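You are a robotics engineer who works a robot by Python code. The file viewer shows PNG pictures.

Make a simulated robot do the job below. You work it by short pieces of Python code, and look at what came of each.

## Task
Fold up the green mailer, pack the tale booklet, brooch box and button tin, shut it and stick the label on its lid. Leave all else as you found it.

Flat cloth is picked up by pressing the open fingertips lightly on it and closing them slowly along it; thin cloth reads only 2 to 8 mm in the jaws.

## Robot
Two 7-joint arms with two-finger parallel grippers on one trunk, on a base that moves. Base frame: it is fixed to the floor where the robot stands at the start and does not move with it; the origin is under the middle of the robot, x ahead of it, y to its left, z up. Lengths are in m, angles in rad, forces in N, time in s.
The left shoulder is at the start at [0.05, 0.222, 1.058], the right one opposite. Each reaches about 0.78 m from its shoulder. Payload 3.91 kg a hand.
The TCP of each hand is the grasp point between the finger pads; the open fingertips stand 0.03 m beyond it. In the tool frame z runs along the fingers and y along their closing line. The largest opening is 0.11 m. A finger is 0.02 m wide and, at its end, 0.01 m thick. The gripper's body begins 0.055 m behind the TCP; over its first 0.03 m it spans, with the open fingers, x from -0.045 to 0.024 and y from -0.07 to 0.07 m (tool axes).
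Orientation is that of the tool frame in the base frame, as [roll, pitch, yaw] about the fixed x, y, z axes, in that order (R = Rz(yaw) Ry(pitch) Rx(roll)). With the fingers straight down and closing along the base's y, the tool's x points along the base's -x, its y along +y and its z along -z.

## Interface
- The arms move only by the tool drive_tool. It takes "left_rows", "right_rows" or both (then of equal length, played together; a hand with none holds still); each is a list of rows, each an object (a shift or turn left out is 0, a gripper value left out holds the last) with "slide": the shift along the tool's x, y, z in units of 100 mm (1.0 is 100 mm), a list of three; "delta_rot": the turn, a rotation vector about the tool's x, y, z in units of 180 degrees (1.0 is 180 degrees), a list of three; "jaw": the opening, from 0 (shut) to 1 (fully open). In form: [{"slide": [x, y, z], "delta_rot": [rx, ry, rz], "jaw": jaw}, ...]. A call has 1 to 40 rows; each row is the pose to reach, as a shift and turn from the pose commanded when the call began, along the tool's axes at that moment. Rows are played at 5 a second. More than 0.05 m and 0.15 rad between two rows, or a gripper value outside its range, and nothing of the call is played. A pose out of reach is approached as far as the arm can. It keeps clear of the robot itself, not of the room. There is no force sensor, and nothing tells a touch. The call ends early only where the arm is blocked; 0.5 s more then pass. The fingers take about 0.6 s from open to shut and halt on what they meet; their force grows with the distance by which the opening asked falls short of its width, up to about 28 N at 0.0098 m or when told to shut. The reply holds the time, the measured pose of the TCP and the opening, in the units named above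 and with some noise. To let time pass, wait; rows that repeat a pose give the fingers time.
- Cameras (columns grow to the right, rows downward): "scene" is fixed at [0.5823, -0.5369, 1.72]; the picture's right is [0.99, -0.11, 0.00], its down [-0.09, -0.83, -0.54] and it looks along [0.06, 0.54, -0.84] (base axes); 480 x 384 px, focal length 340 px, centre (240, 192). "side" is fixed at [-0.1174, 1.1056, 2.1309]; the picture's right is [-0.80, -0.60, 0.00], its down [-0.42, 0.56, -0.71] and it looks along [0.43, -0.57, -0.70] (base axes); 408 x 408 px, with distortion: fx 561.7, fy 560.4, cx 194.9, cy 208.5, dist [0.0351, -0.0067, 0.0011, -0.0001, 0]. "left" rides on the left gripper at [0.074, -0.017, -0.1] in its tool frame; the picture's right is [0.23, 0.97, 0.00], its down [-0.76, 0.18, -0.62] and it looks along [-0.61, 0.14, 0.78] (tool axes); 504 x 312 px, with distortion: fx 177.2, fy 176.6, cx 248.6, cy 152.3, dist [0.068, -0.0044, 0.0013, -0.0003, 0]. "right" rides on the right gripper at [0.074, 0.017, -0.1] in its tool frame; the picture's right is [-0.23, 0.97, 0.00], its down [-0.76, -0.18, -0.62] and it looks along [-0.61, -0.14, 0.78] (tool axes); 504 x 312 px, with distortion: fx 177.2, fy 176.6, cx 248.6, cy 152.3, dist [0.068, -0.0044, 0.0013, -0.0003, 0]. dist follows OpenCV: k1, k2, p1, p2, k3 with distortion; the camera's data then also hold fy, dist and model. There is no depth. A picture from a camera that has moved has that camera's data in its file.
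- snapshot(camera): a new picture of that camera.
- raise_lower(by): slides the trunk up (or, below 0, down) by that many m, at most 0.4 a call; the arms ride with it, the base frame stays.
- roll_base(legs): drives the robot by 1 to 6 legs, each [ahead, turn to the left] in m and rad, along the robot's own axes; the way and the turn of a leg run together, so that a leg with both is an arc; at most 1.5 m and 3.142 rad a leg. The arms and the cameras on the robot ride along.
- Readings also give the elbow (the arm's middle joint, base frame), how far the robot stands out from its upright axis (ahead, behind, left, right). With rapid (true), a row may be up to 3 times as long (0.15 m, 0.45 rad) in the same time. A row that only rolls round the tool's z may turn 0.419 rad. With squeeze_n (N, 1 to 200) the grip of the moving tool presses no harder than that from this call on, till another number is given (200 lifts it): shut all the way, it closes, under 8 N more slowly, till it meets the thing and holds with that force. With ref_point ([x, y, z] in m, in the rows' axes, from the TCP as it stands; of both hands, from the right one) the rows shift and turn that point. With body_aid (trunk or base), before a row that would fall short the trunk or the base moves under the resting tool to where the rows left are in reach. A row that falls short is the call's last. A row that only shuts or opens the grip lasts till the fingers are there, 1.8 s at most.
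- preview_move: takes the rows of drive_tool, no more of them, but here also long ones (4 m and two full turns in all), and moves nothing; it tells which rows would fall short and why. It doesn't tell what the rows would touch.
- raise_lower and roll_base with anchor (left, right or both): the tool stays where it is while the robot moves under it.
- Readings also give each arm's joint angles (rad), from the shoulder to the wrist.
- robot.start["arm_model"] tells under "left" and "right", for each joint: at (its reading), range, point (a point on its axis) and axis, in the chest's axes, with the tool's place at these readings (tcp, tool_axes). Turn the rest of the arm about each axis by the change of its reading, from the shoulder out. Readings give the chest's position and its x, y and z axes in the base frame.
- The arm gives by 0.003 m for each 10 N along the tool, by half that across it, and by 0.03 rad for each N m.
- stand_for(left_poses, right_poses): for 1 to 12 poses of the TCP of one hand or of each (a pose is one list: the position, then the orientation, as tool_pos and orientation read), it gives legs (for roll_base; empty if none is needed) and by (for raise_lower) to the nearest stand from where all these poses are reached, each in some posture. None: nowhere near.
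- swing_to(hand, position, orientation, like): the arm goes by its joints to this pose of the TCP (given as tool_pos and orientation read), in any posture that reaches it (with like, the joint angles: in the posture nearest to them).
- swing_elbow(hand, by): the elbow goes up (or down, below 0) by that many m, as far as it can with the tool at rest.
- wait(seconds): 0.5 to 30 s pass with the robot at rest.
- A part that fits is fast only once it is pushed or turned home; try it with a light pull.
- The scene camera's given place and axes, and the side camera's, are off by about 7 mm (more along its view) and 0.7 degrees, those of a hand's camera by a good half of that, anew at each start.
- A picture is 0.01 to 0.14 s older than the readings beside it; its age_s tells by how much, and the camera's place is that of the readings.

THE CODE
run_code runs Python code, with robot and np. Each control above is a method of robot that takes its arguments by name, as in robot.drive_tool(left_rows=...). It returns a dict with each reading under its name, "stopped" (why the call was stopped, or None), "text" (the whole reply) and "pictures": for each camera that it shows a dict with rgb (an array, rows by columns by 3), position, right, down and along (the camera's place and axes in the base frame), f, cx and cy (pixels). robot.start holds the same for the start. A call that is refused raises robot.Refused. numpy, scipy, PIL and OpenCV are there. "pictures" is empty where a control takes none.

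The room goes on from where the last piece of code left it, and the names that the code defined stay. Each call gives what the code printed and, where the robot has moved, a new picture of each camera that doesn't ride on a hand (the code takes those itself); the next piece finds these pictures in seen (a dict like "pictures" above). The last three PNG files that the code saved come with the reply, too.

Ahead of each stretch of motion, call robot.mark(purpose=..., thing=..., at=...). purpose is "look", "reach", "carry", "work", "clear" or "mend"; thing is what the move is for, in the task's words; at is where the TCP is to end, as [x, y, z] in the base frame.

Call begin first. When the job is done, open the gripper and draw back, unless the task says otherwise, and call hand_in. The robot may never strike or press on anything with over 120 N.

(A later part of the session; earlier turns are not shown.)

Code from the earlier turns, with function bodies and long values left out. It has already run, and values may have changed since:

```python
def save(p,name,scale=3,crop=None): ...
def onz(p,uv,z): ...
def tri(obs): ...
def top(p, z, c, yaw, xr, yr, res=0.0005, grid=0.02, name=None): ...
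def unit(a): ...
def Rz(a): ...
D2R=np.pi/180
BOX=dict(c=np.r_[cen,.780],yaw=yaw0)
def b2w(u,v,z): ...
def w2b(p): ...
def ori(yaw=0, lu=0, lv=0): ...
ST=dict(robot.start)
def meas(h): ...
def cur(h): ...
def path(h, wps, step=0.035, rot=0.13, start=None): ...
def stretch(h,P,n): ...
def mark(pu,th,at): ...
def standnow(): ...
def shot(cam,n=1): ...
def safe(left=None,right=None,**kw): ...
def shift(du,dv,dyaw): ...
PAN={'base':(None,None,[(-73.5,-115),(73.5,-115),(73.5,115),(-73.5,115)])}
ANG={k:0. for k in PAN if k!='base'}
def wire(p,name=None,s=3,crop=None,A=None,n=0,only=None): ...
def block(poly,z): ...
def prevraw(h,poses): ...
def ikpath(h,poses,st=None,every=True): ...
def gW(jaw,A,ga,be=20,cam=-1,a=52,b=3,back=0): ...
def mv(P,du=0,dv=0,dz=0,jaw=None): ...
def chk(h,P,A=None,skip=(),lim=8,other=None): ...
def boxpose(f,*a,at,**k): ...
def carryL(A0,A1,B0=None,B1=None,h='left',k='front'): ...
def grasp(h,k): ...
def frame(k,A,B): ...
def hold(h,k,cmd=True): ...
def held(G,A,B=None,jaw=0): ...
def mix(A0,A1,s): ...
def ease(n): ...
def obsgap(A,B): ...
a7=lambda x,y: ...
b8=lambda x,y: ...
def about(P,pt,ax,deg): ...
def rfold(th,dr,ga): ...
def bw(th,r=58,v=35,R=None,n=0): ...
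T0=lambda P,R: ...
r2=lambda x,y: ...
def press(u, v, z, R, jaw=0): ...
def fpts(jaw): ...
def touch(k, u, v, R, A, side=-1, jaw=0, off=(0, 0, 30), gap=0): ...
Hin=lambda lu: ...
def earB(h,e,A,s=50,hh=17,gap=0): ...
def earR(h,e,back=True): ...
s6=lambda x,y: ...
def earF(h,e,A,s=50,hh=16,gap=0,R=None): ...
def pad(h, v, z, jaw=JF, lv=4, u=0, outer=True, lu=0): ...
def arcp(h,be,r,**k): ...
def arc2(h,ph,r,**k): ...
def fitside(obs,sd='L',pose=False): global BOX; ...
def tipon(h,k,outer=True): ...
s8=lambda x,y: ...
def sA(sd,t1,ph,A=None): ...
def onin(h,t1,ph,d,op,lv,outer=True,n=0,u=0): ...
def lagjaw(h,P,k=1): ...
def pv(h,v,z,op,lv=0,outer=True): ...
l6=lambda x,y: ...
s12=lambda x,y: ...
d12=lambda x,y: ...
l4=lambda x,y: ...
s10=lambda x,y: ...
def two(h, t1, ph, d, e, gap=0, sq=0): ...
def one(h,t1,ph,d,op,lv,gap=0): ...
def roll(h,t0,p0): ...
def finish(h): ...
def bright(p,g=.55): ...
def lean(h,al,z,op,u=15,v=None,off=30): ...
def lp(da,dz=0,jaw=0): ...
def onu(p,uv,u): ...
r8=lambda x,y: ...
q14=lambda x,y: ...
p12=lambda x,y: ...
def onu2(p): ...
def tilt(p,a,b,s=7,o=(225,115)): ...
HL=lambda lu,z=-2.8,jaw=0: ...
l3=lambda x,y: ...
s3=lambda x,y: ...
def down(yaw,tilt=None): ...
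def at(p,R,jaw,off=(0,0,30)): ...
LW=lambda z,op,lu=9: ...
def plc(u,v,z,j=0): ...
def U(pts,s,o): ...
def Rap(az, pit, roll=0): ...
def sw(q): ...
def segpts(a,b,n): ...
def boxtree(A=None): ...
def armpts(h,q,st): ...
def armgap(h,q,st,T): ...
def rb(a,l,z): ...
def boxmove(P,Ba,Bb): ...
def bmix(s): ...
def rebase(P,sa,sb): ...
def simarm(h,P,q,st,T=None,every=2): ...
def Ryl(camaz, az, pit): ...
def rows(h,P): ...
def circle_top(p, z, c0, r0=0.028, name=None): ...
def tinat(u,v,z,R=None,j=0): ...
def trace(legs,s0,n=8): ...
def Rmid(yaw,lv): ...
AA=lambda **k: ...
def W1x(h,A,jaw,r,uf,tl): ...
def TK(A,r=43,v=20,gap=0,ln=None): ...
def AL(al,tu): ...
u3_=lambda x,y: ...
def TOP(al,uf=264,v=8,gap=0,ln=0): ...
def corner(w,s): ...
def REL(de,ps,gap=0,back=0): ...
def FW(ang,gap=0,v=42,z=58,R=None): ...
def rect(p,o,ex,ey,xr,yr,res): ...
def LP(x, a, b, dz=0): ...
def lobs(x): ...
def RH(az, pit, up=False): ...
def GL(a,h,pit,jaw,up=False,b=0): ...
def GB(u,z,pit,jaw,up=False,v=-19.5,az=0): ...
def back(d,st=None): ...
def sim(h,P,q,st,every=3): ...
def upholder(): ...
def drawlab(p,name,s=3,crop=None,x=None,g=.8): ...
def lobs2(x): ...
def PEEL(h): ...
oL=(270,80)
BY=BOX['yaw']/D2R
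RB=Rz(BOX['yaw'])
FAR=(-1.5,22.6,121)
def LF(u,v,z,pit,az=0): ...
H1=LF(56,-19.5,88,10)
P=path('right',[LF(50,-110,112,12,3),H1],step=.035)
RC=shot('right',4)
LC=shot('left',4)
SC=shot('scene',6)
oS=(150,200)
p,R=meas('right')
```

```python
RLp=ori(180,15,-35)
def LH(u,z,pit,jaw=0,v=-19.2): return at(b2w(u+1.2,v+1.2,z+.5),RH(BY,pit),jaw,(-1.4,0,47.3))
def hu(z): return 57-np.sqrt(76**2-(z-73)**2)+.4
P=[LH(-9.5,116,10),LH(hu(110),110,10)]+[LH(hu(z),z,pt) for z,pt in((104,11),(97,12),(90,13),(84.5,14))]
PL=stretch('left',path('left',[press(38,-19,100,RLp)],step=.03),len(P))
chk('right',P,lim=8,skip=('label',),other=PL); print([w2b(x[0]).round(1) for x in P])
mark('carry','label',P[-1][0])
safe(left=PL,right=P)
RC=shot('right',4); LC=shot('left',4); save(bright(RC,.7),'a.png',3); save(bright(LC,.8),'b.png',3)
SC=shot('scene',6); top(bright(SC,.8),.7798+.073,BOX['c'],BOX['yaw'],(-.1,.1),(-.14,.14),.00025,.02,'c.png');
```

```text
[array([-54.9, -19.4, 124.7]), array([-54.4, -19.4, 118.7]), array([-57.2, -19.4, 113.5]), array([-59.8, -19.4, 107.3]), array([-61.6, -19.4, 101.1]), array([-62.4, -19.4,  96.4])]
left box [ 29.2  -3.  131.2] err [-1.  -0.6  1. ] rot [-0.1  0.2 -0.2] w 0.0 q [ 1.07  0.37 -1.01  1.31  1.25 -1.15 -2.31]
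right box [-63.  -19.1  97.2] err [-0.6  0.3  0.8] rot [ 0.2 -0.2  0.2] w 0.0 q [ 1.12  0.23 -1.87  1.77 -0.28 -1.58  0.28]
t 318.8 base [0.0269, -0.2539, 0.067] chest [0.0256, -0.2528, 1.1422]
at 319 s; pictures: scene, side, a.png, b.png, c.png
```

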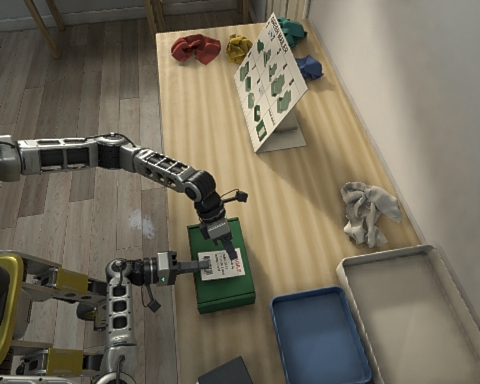

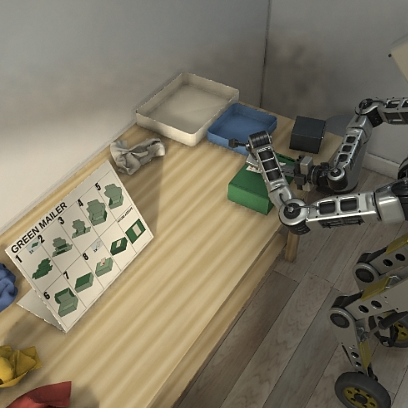

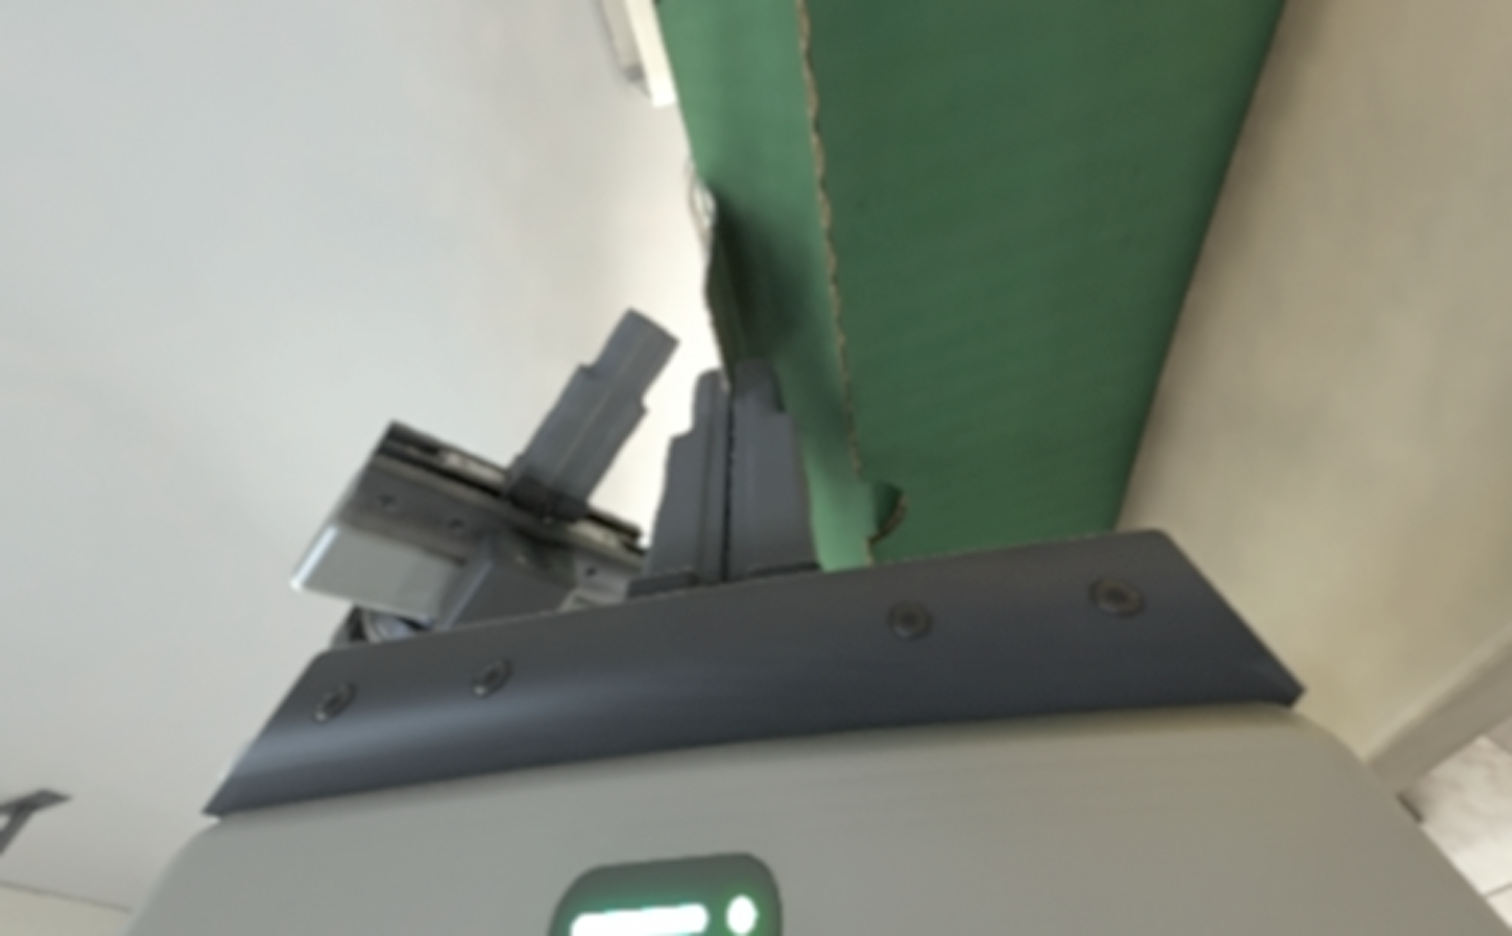

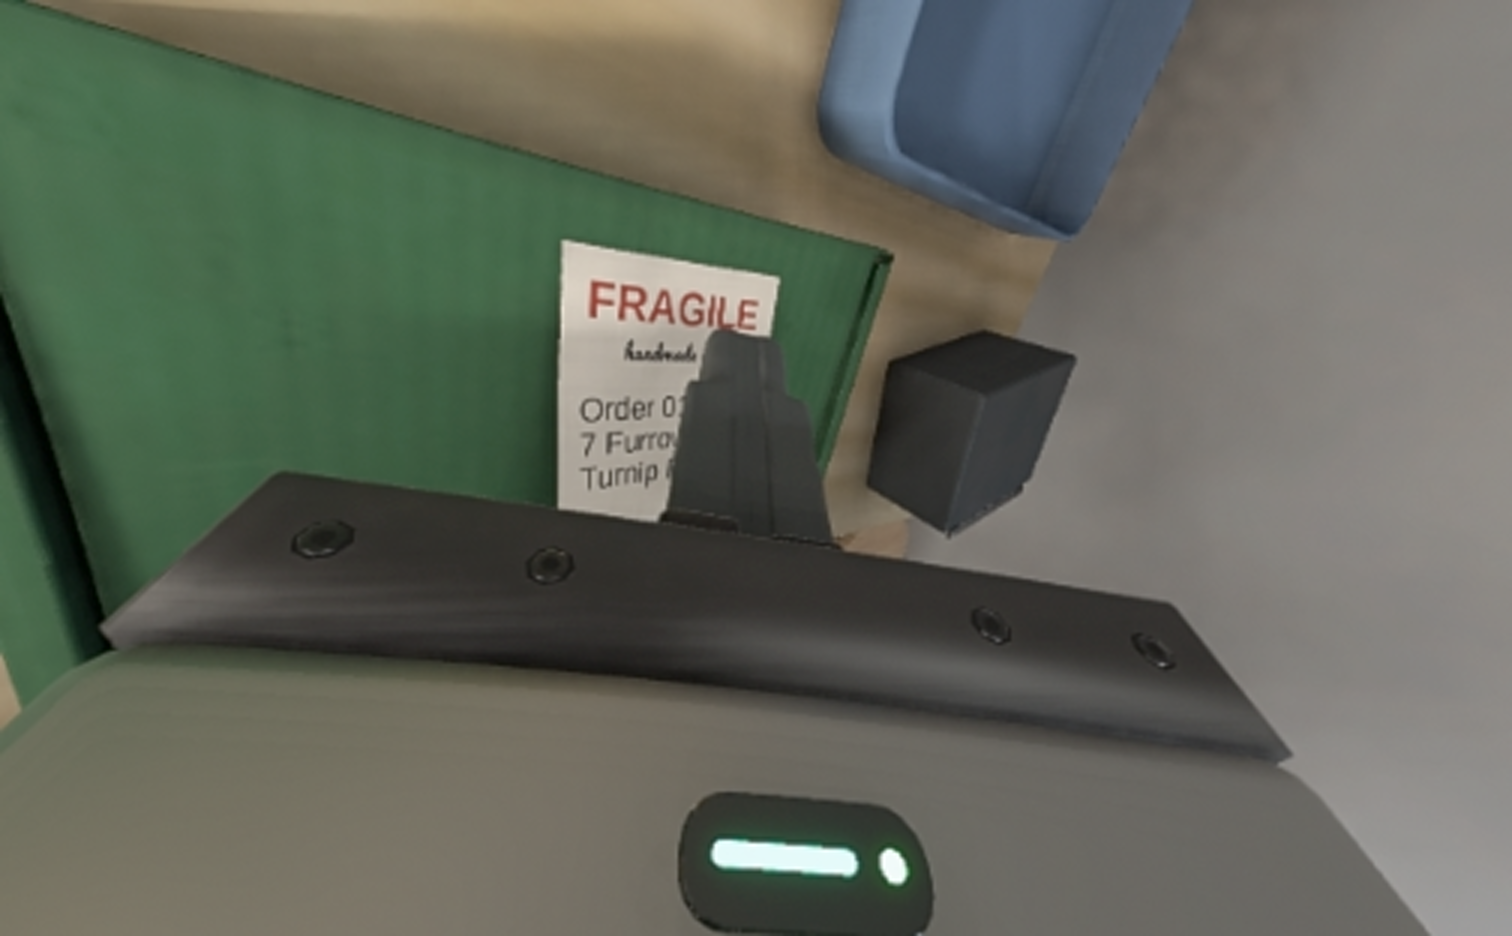

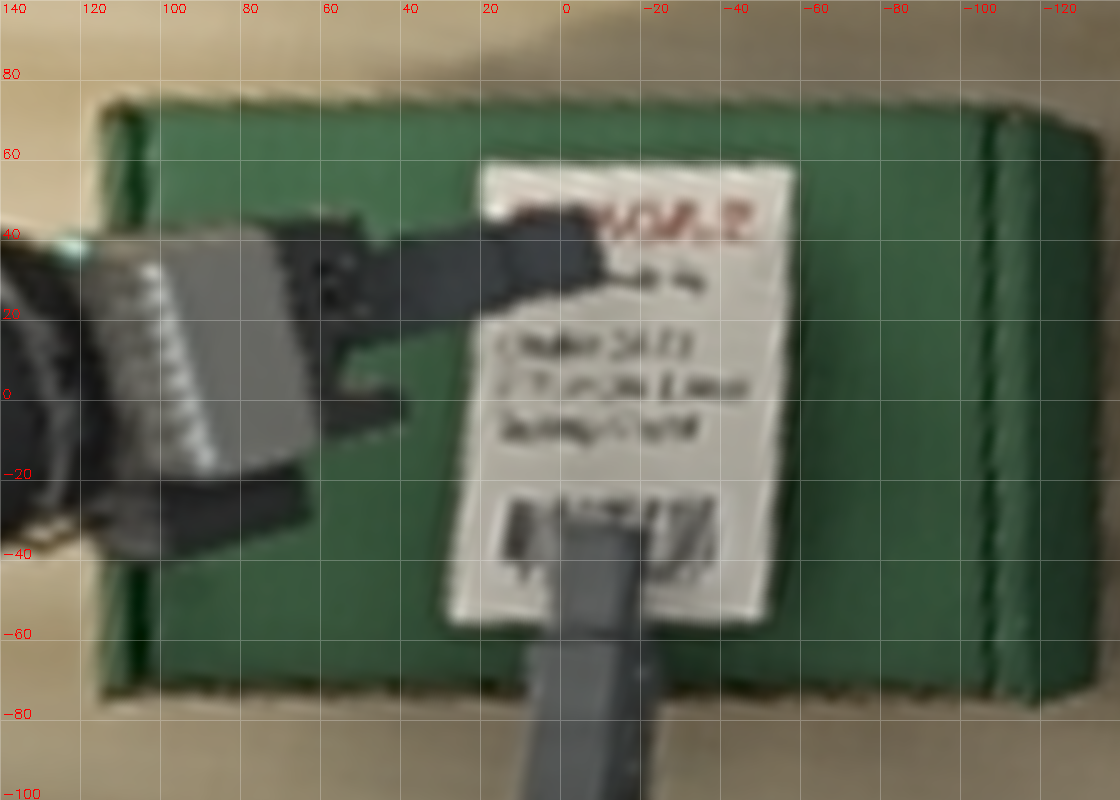

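```python
zq=(RB.T@RLp)[:,2]; xq=unit(np.array([-zq[1],zq[0],0])); RLq=RB@np.c_[xq,np.cross(zq,xq),zq]
def lidz(u): return 70.8+(u+43)*.026
def DAB(u,v,dz,R=None,jaw=0): return at(b2w(u,v,lidz(u)+dz),RLq if R is None else R,jaw,(0,-10,30))
mark('work','label: press it onto the lid',DAB(40,-19,0)[0])
P=[DAB(36,-16,16),DAB(40,-19,6),DAB(40,-19,1),DAB(40,-19,-2),DAB(40,-19,-4)]
safe(left=P)
RC=shot('right',4); LC=shot('left',4); save(bright(RC,.7),'a.png',3); save(bright(LC,.8),'b.png',3)
```

```text
Traceback (most recent call last):
  File "code233", line 6, in <module>
    safe(left=P)
    ~~~~^^^^^^^^
  File "code20", line 23, in safe
    if not run(left,right,**kw): raise RuntimeError('short')
           ~~~^^^^^^^^^^^^^^^^^
  File "code20", line 13, in run
    r=upd(robot.drive_tool(**{h+'_rows':rows(h,P[i:i+m]) for h,P in PP.items()},**kw))
          ~~~~~~~~~~~~~~~~^^^^^^^^^^^^^^^^^^^^^^^^^^^^^^^^^^^^^^^^^^^^^^^^^^^^^^^^^^^
Refused: row 1 steps farther than a row can; nothing moved
at 319 s; pictures: scene, side
```

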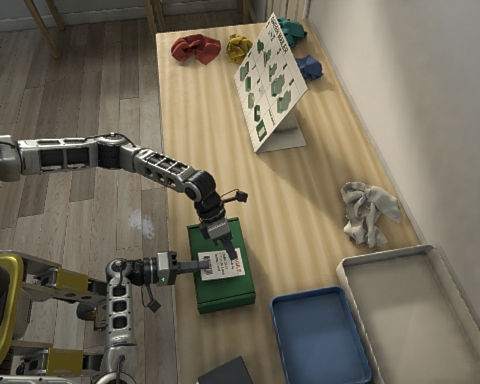

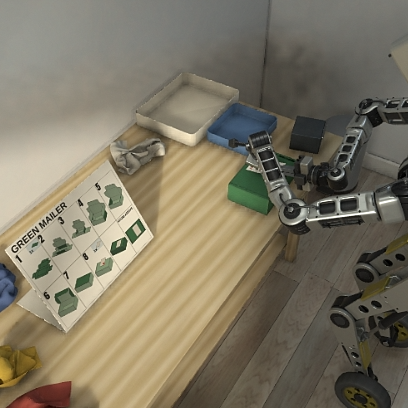

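```python
P=path('left',[DAB(40,-19,7)],step=.012,rot=.11)+[DAB(40,-19,1),DAB(40,-19,-2),DAB(40,-19,-4)]
safe(left=P)
RC=shot('right',4); LC=shot('left',4); save(bright(RC,.7),'a.png',3); save(bright(LC,.8),'b.png',3)
```

```text
left box [ 34.  -11.2 102.9] err [-1.6 -1.6  4.1] rot [-0.1 -0.2 -0.3] w 0.0 q [ 1.02  0.32 -0.99  1.24  1.21 -1.11 -2.01]
right box [-61.  -19.2  97.4] err [1.4 0.2 1. ] rot [ 0.2 -0.2  0.2] w 0.0 q [ 1.12  0.23 -1.87  1.77 -0.28 -1.58  0.28]
t 320.3 base [0.0269, -0.2539, 0.067] chest [0.0253, -0.2528, 1.1423]
at 320 s; pictures: scene, side, a.png, b.png
```

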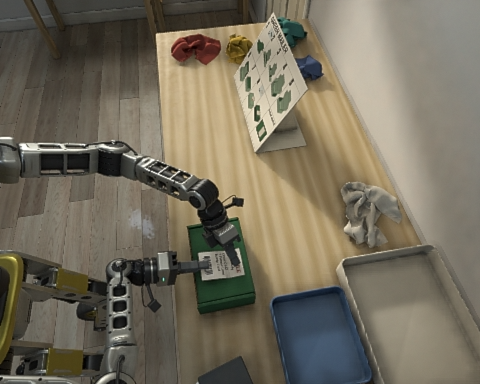

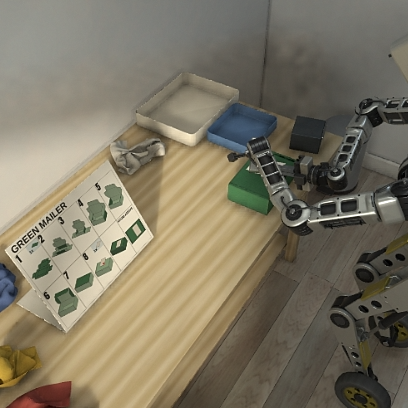

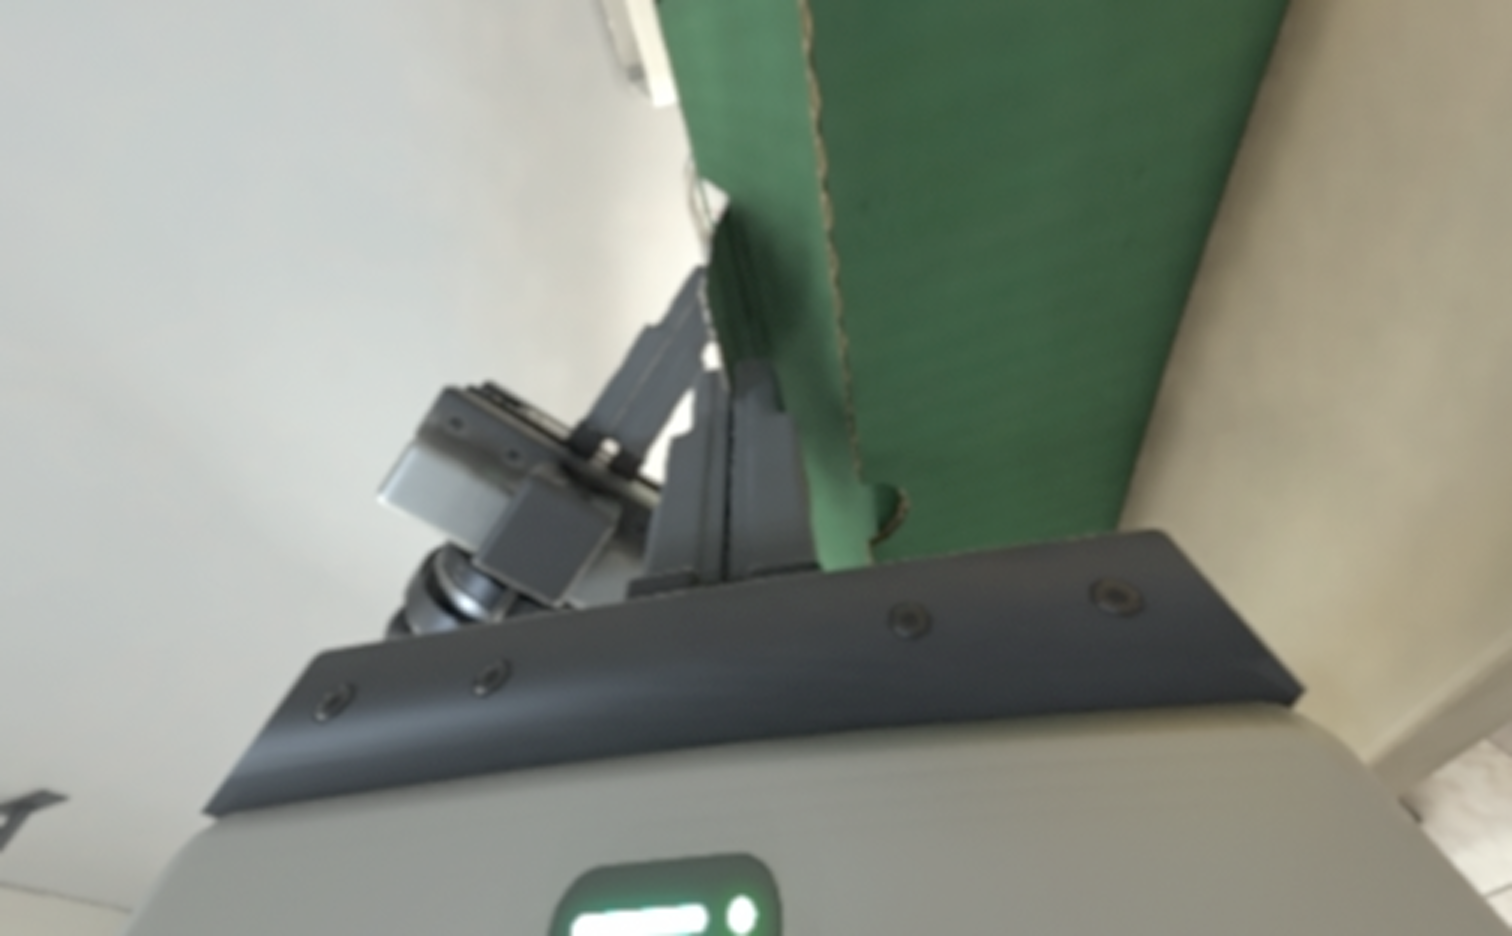

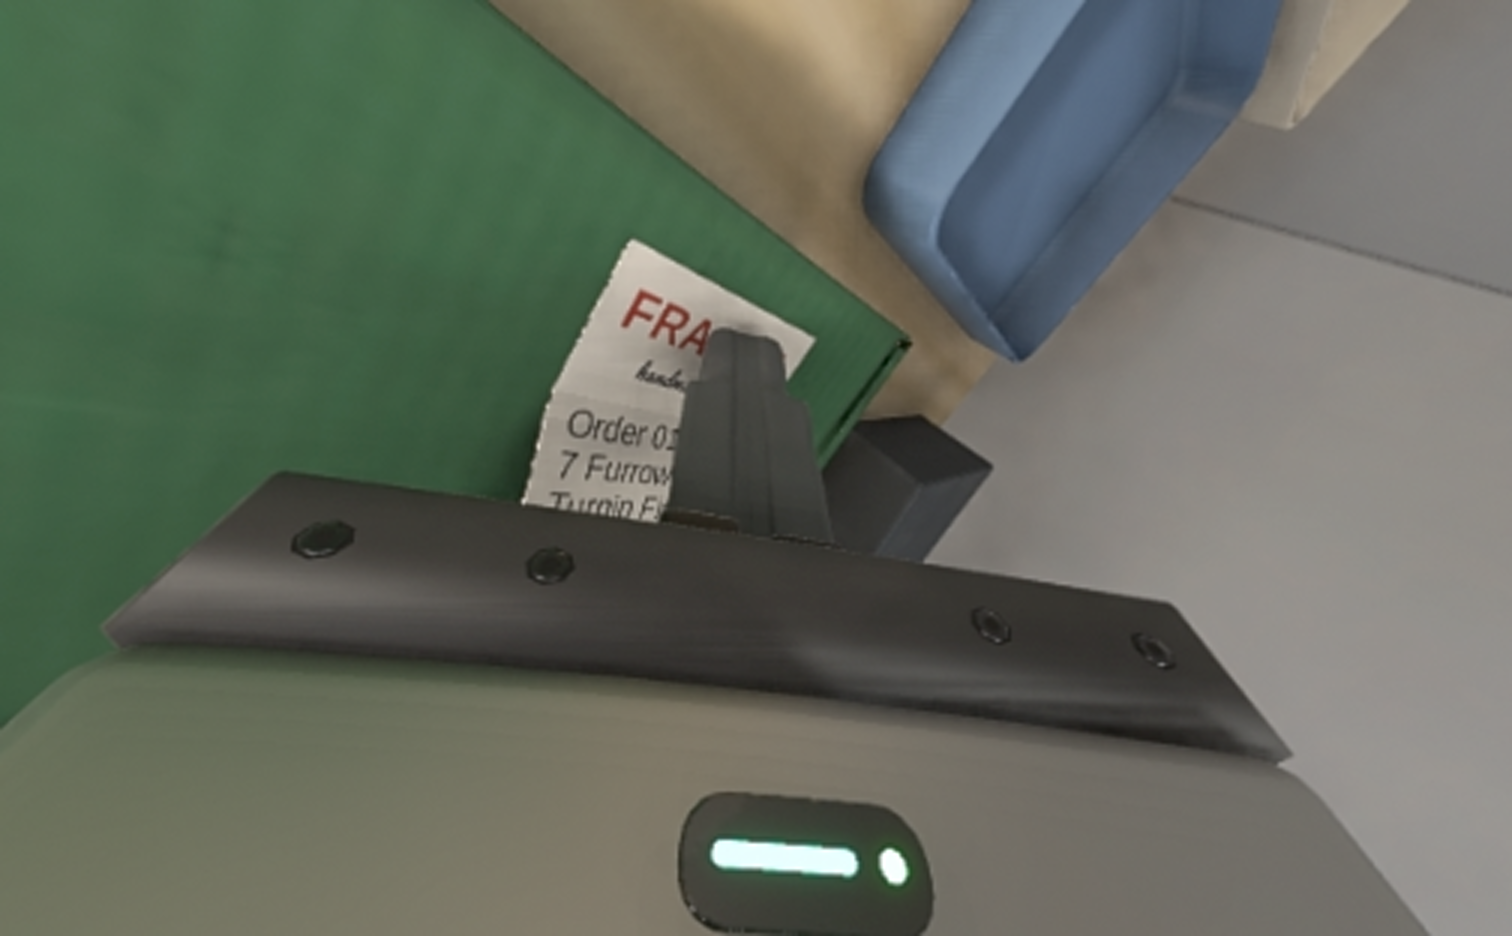

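```python
R0=cur('right')
def BK(d,jaw,dz=0): return mv((R0[0]-R0[1][:,2]*d/1000,R0[1],jaw),dz=dz)
mark('clear','label',BK(50,.1)[0])
safe(right=[BK(0,.065),BK(6,.065),BK(16,.065),BK(30,.065),BK(50,.1)])
RC=shot('right',4); LC=shot('left',4); save(bright(RC,.7),'a.png',3); save(bright(LC,.8),'b.png',3)
SC=shot('scene',6); top(bright(SC,.8),.7798+.073,BOX['c'],BOX['yaw'],(-.1,.1),(-.14,.14),.00025,.02,'c.png');
```

```text
left box [ 34.  -11.2 102.9] err [-1.6 -1.6  4.1] rot [-0.1 -0.3 -0.3] w 0.0 q [ 1.01  0.32 -0.99  1.24  1.21 -1.11 -2.01]
right box [-111.2  -20.6  110.6] err [-0.3 -1.2  2.1] rot [ 0.2 -0.2  0.2] w 0.0109 q [ 1.1   0.24 -1.9   1.94 -0.31 -1.75  0.26]
t 322.2 base [0.0269, -0.2539, 0.067] chest [0.026, -0.2535, 1.1439]
at 322 s; pictures: scene, side, a.png, b.png, c.png
```

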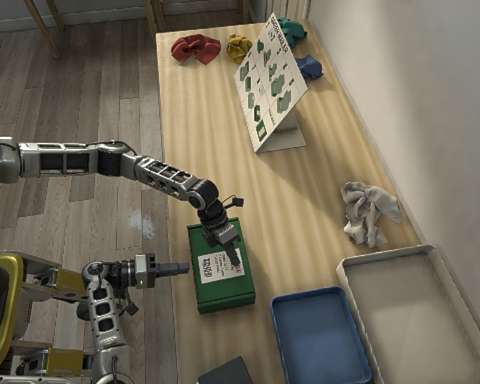

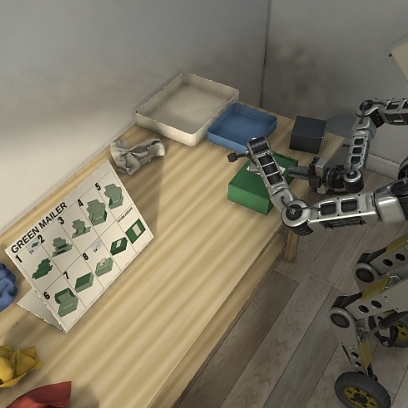

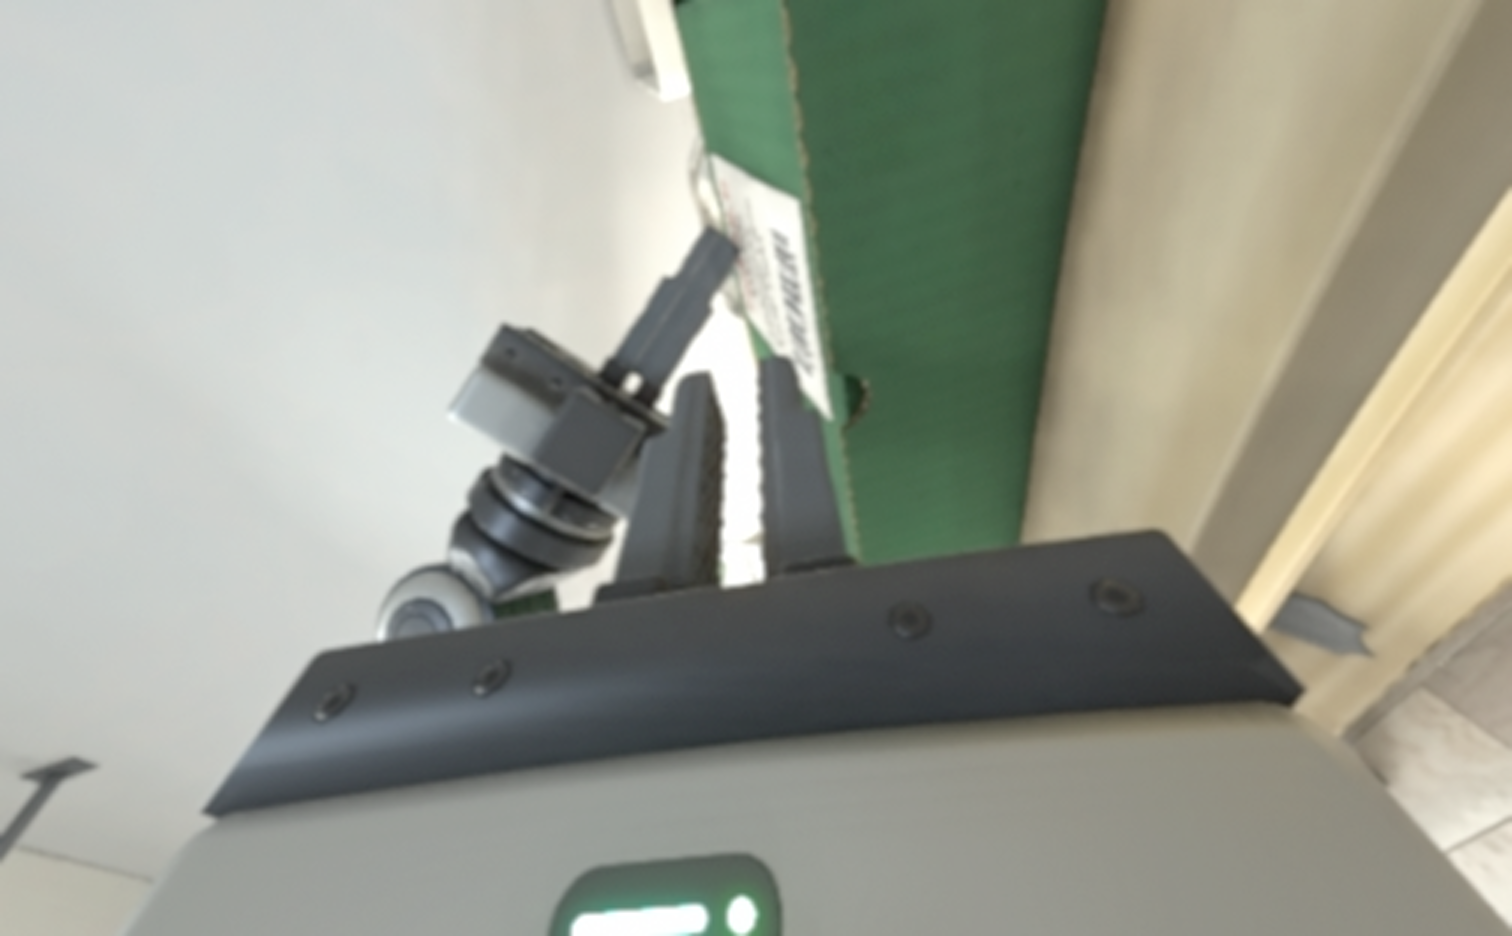

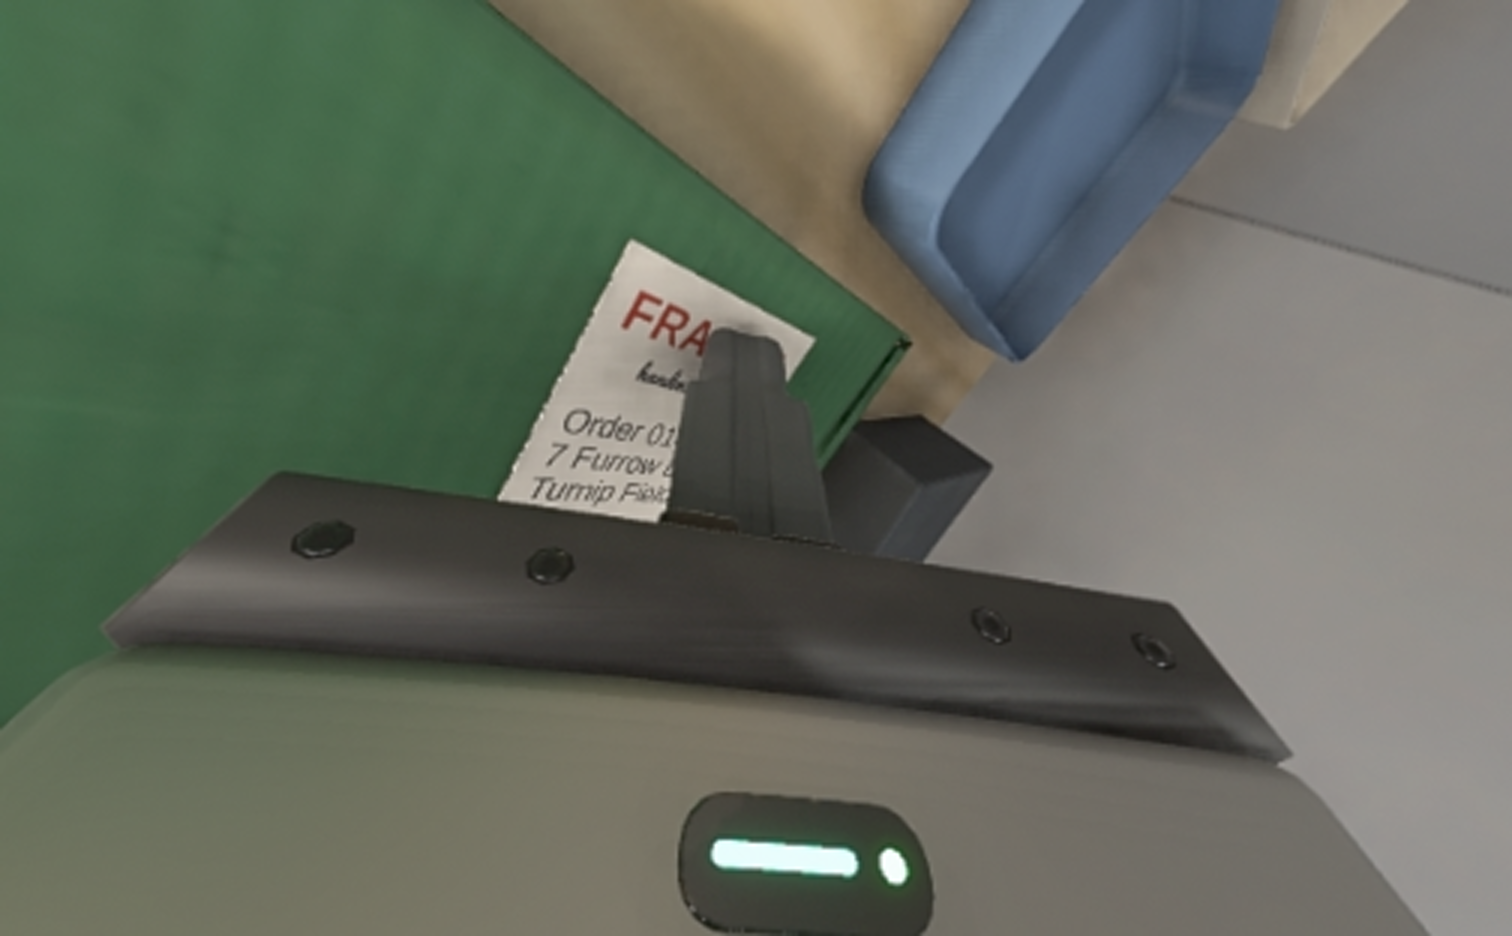

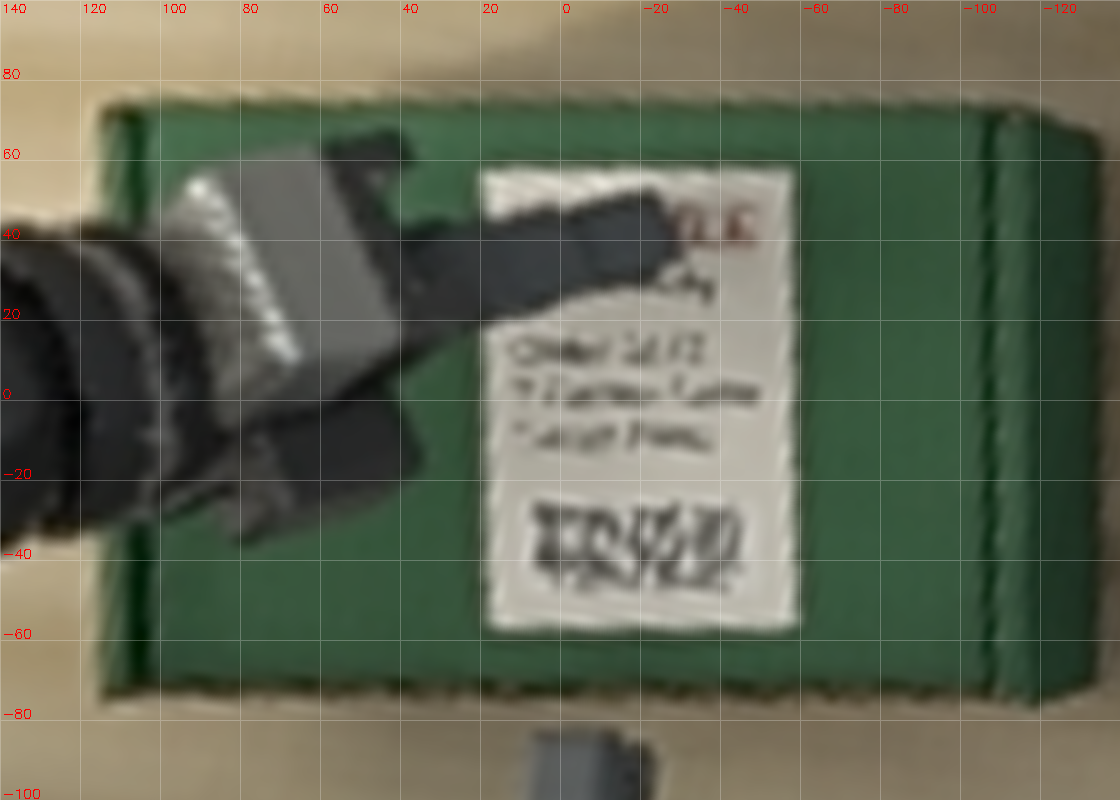

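```python
P=[DAB(40,-19,-7),DAB(40,-19,-7),DAB(40,-19,-2),DAB(40,-19,4),DAB(22,-19,7),DAB(0,-19,4),DAB(0,-19,-2),DAB(0,-19,-7),DAB(0,-19,-7),DAB(0,-19,-7),DAB(0,-19,-2),DAB(0,-19,4),DAB(-20,-19,7),DAB(-38,-19,4),DAB(-38,-19,-2),DAB(-38,-19,-7),DAB(-38,-19,-7),DAB(-38,-19,-7)]
Rend=at(b2w(-135,-150,150),RH(BY+10,22),.6)
PR=stretch('right',path('right',[Rend],step=.025),7); PR=PR+[PR[-1]]*(len(P)-len(PR))
chk('left',P,lim=20,skip=tuple(PAN)+('label',),other=PR); chk('right',PR[:8],lim=15,skip=('label',))
mark('work','label: press it onto the lid',P[-1][0])
safe(left=P,right=PR)
RC=shot('right',4); LC=shot('left',4); save(bright(RC,.7),'a.png',3); save(bright(LC,.8),'b.png',3)
SC=shot('scene',6); top(bright(SC,.8),.7798+.073,BOX['c'],BOX['yaw'],(-.1,.1),(-.14,.14),.00025,.02,'c.png');
```

```text
right hand would fall short: row 7 (row 7: joint 4 at its end (1 is at the shoulder); short by 0.003 m and 0.0 rad; the last pose is in reach with the trunk moved by 0.05 m; with body_aid the robot looks for a place from which the rows are in reach)
Traceback (most recent call last):
  File "code236", line 6, in <module>
    safe(left=P,right=PR)
    ~~~~^^^^^^^^^^^^^^^^^
  File "code20", line 22, in safe
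    if 'every row is in reach' not in t: print(t); raise RuntimeError('preview')
                                                   ^^^^^^^^^^^^^^^^^^^^^^^^^^^^^
RuntimeError: preview
at 322 s; pictures: scene, side
```

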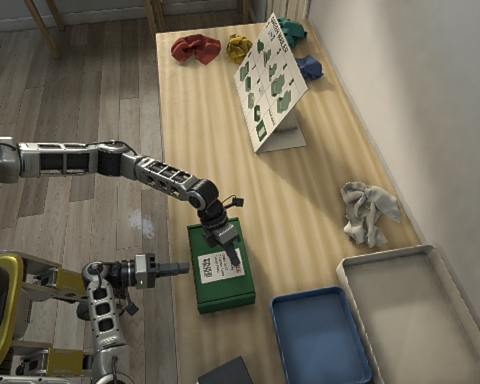

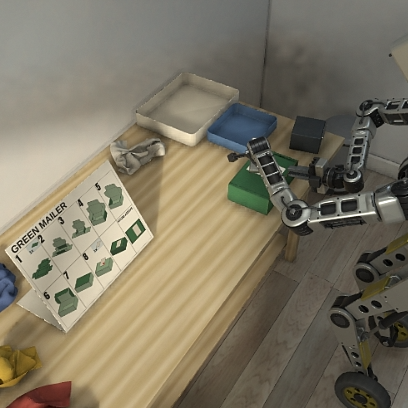

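```python
Rend=at(b2w(-105,-160,130),RH(BY+14,18),.6)
PR=stretch('right',path('right',[Rend],step=.025),7); sim('right',PR,np.array(ST['right_joint angles']),standnow(),3); PR=PR+[PR[-1]]*(len(P)-len(PR))
chk('left',P,lim=20,skip=tuple(PAN)+('label',),other=PR); chk('right',PR[:8],lim=15,skip=('label',))
mark('work','label: press it onto the lid',P[-1][0])
safe(left=P,right=PR)
RC=shot('right',4); LC=shot('left',4); save(bright(RC,.7),'a.png',3); save(bright(LC,.8),'b.png',3)
SC=shot('scene',6); top(bright(SC,.8),.7798+.073,BOX['c'],BOX['yaw'],(-.1,.1),(-.14,.14),.00025,.02,'c.png');
```

```text
0 [ 0.458 -0.238  0.893] [ 1.04  0.35 -1.84  2.02 -0.37 -1.68  0.18] 0.0 elb [ 0.34 -0.54  0.99] wr [ 0.28 -0.26  0.94] axis gap 0.20
3 [ 0.455 -0.302  0.906] [ 0.93  0.68 -1.7   2.24 -0.44 -1.44  0.05] 0.0 elb [ 0.3  -0.63  1.  ] wr [ 0.28 -0.34  0.96] axis gap 0.22
6 [ 0.451 -0.366  0.919] [ 0.9   1.02 -1.61  2.37 -0.42 -1.12  0.03] 0.0 elb [ 0.24 -0.71  1.04] wr [ 0.28 -0.43  0.98] axis gap 0.26
left box [-43.1  -8.6 100.5] err [-0.7  1.   6.7] rot [-0.3 -0.4 -0.2] w 0.0 q [ 0.9   0.48 -1.03  1.65  1.1  -1.11 -1.75]
right box [-132.2 -168.1  141.1] err [ 0.5 -1.2  1.8] rot [-0.1 -0.2 -0.1] w 0.0661 q [ 1.35  0.96 -2.1   2.38 -0.42 -1.23  0.28]
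t 325.9 base [0.0269, -0.2539, 0.067] chest [0.0257, -0.2535, 1.1424]
at 326 s; pictures: scene, side, a.png, b.png, c.png
```

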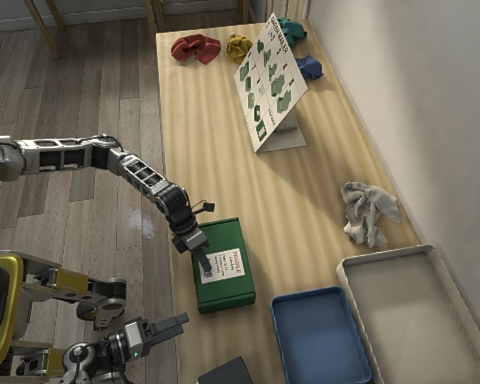

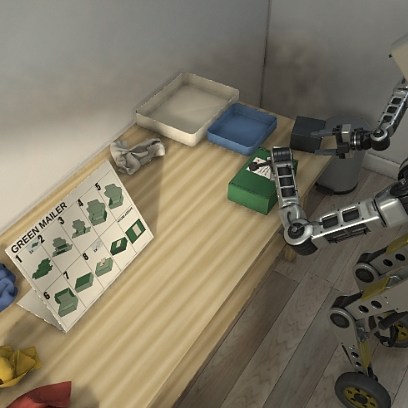

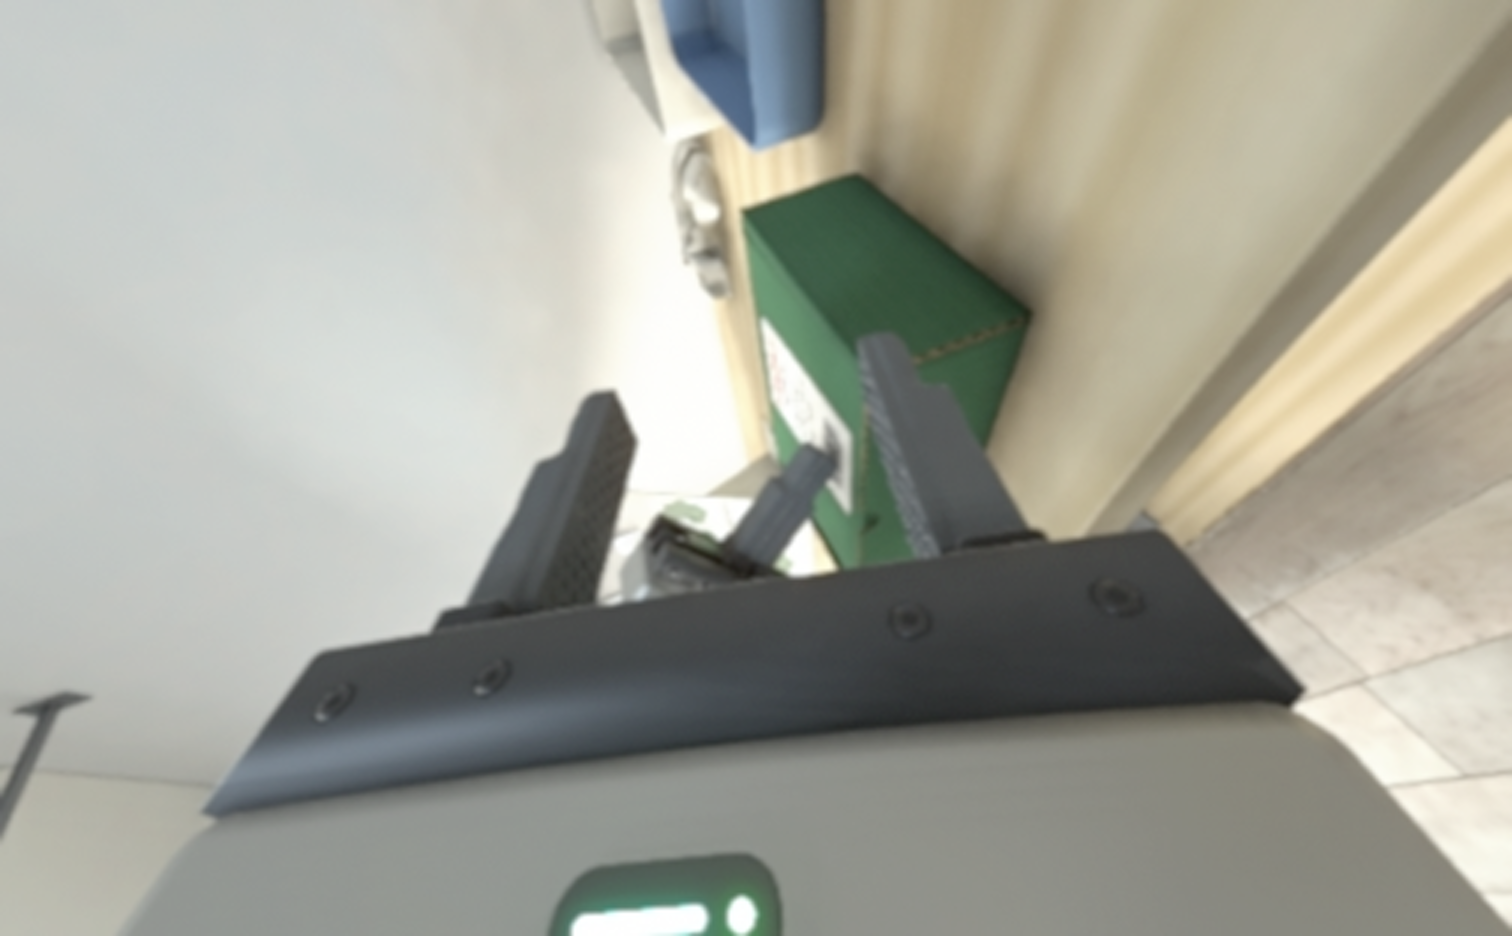

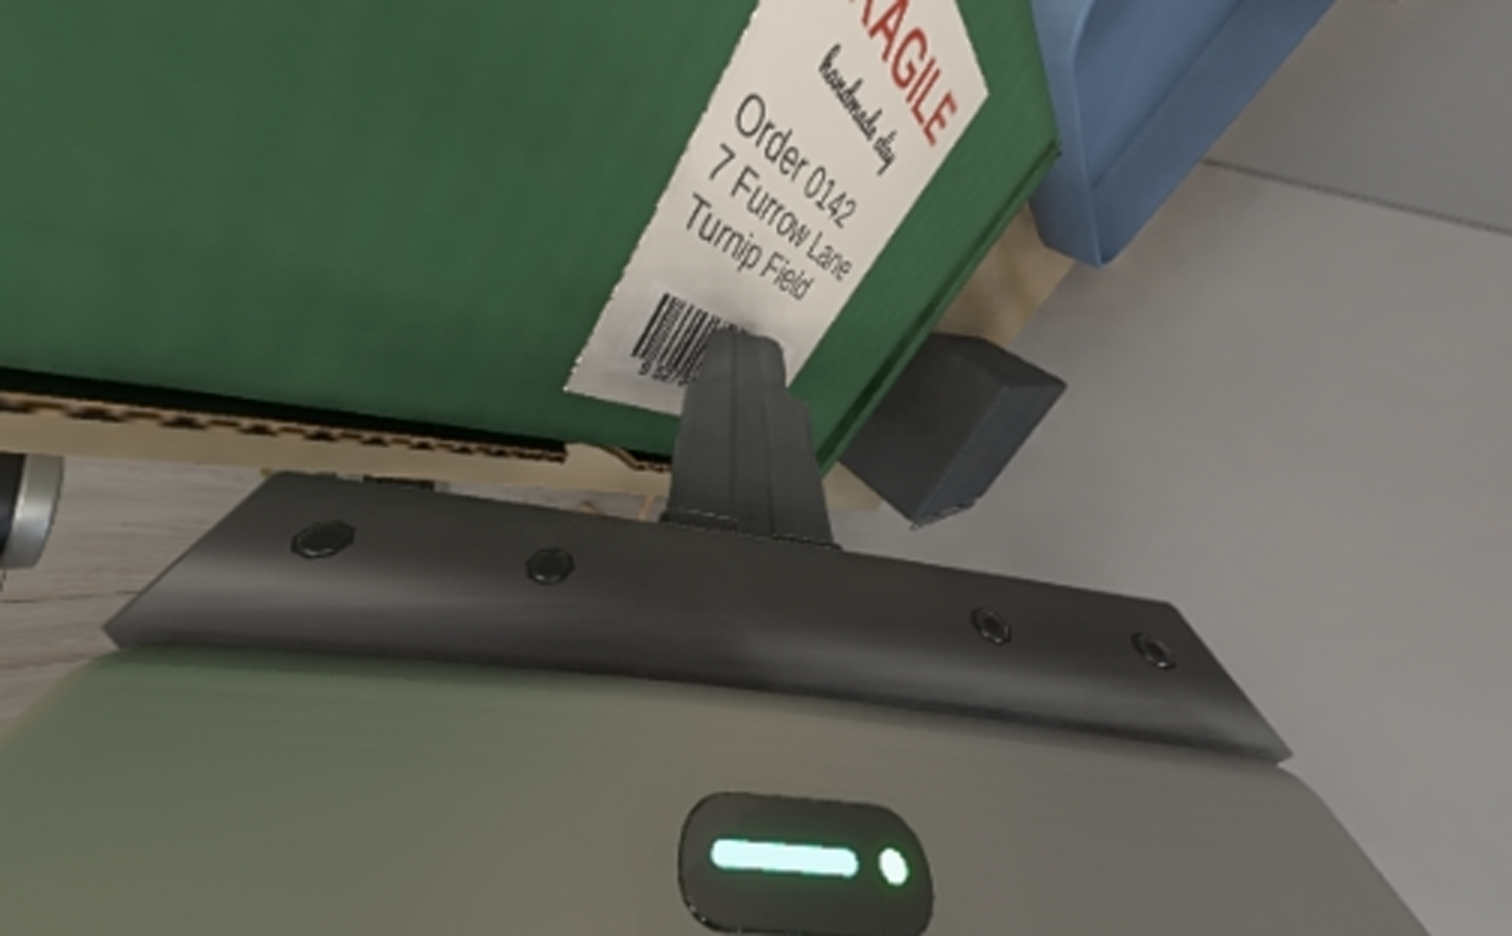

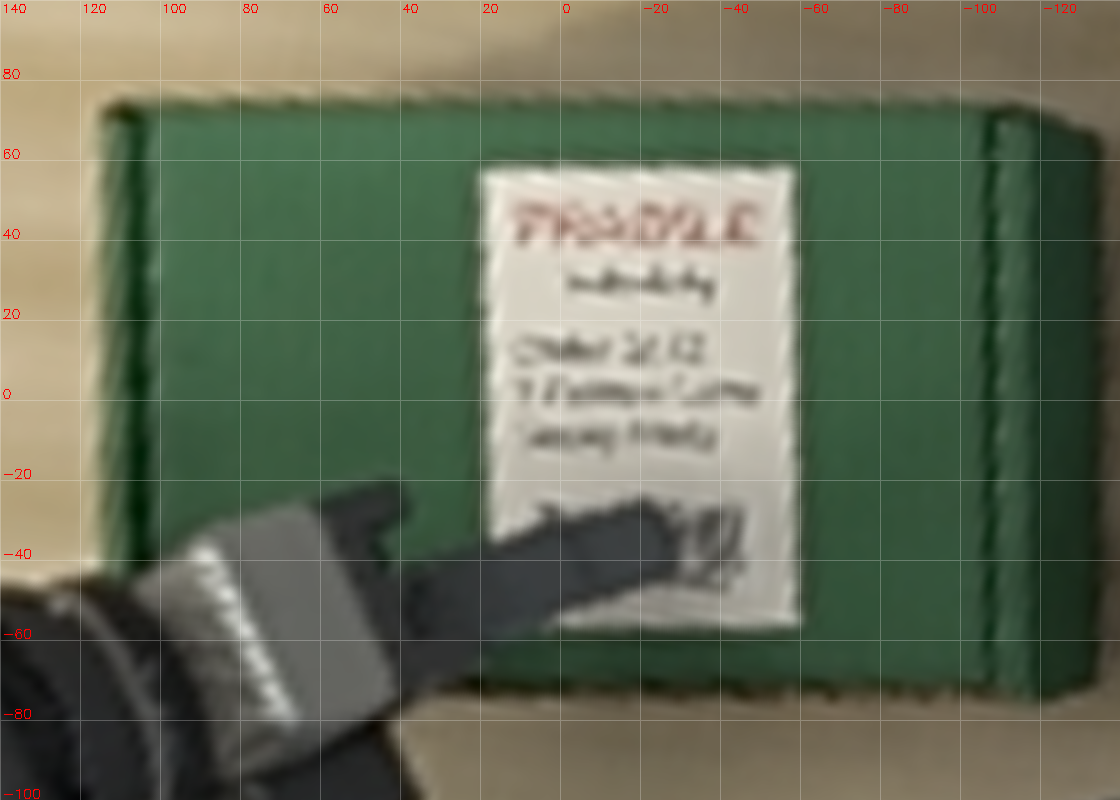

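```python
safe(left=[DAB(-38,-19,-4),DAB(-39,-27,-4),DAB(-40,-36,-4)])
SC=shot('scene',6); top(bright(SC,.8),.7798+.073,BOX['c'],BOX['yaw'],(-.1,.1),(-.14,.14),.00025,.02,'c.png');
LC=shot('left',4); save(bright(LC,.8),'b.png',3)
```

```text
left box [-44.3 -25.4  99.5] err [0.1 1.1 2.8] rot [ 0.  -0.2 -0.1] w 0.0 q [ 0.91  0.44 -1.05  1.64  1.07 -1.13 -1.71]
right box [-131.9 -168.   141.1] err [ 0.8 -1.1  1.8] rot [-0.1 -0.2 -0.1] w 0.0661 q [ 1.35  0.96 -2.1   2.38 -0.42 -1.23  0.28]
t 326.9 base [0.0269, -0.2539, 0.067] chest [0.0261, -0.2535, 1.1422]
at 327 s; pictures: scene, side, c.png, b.png
```

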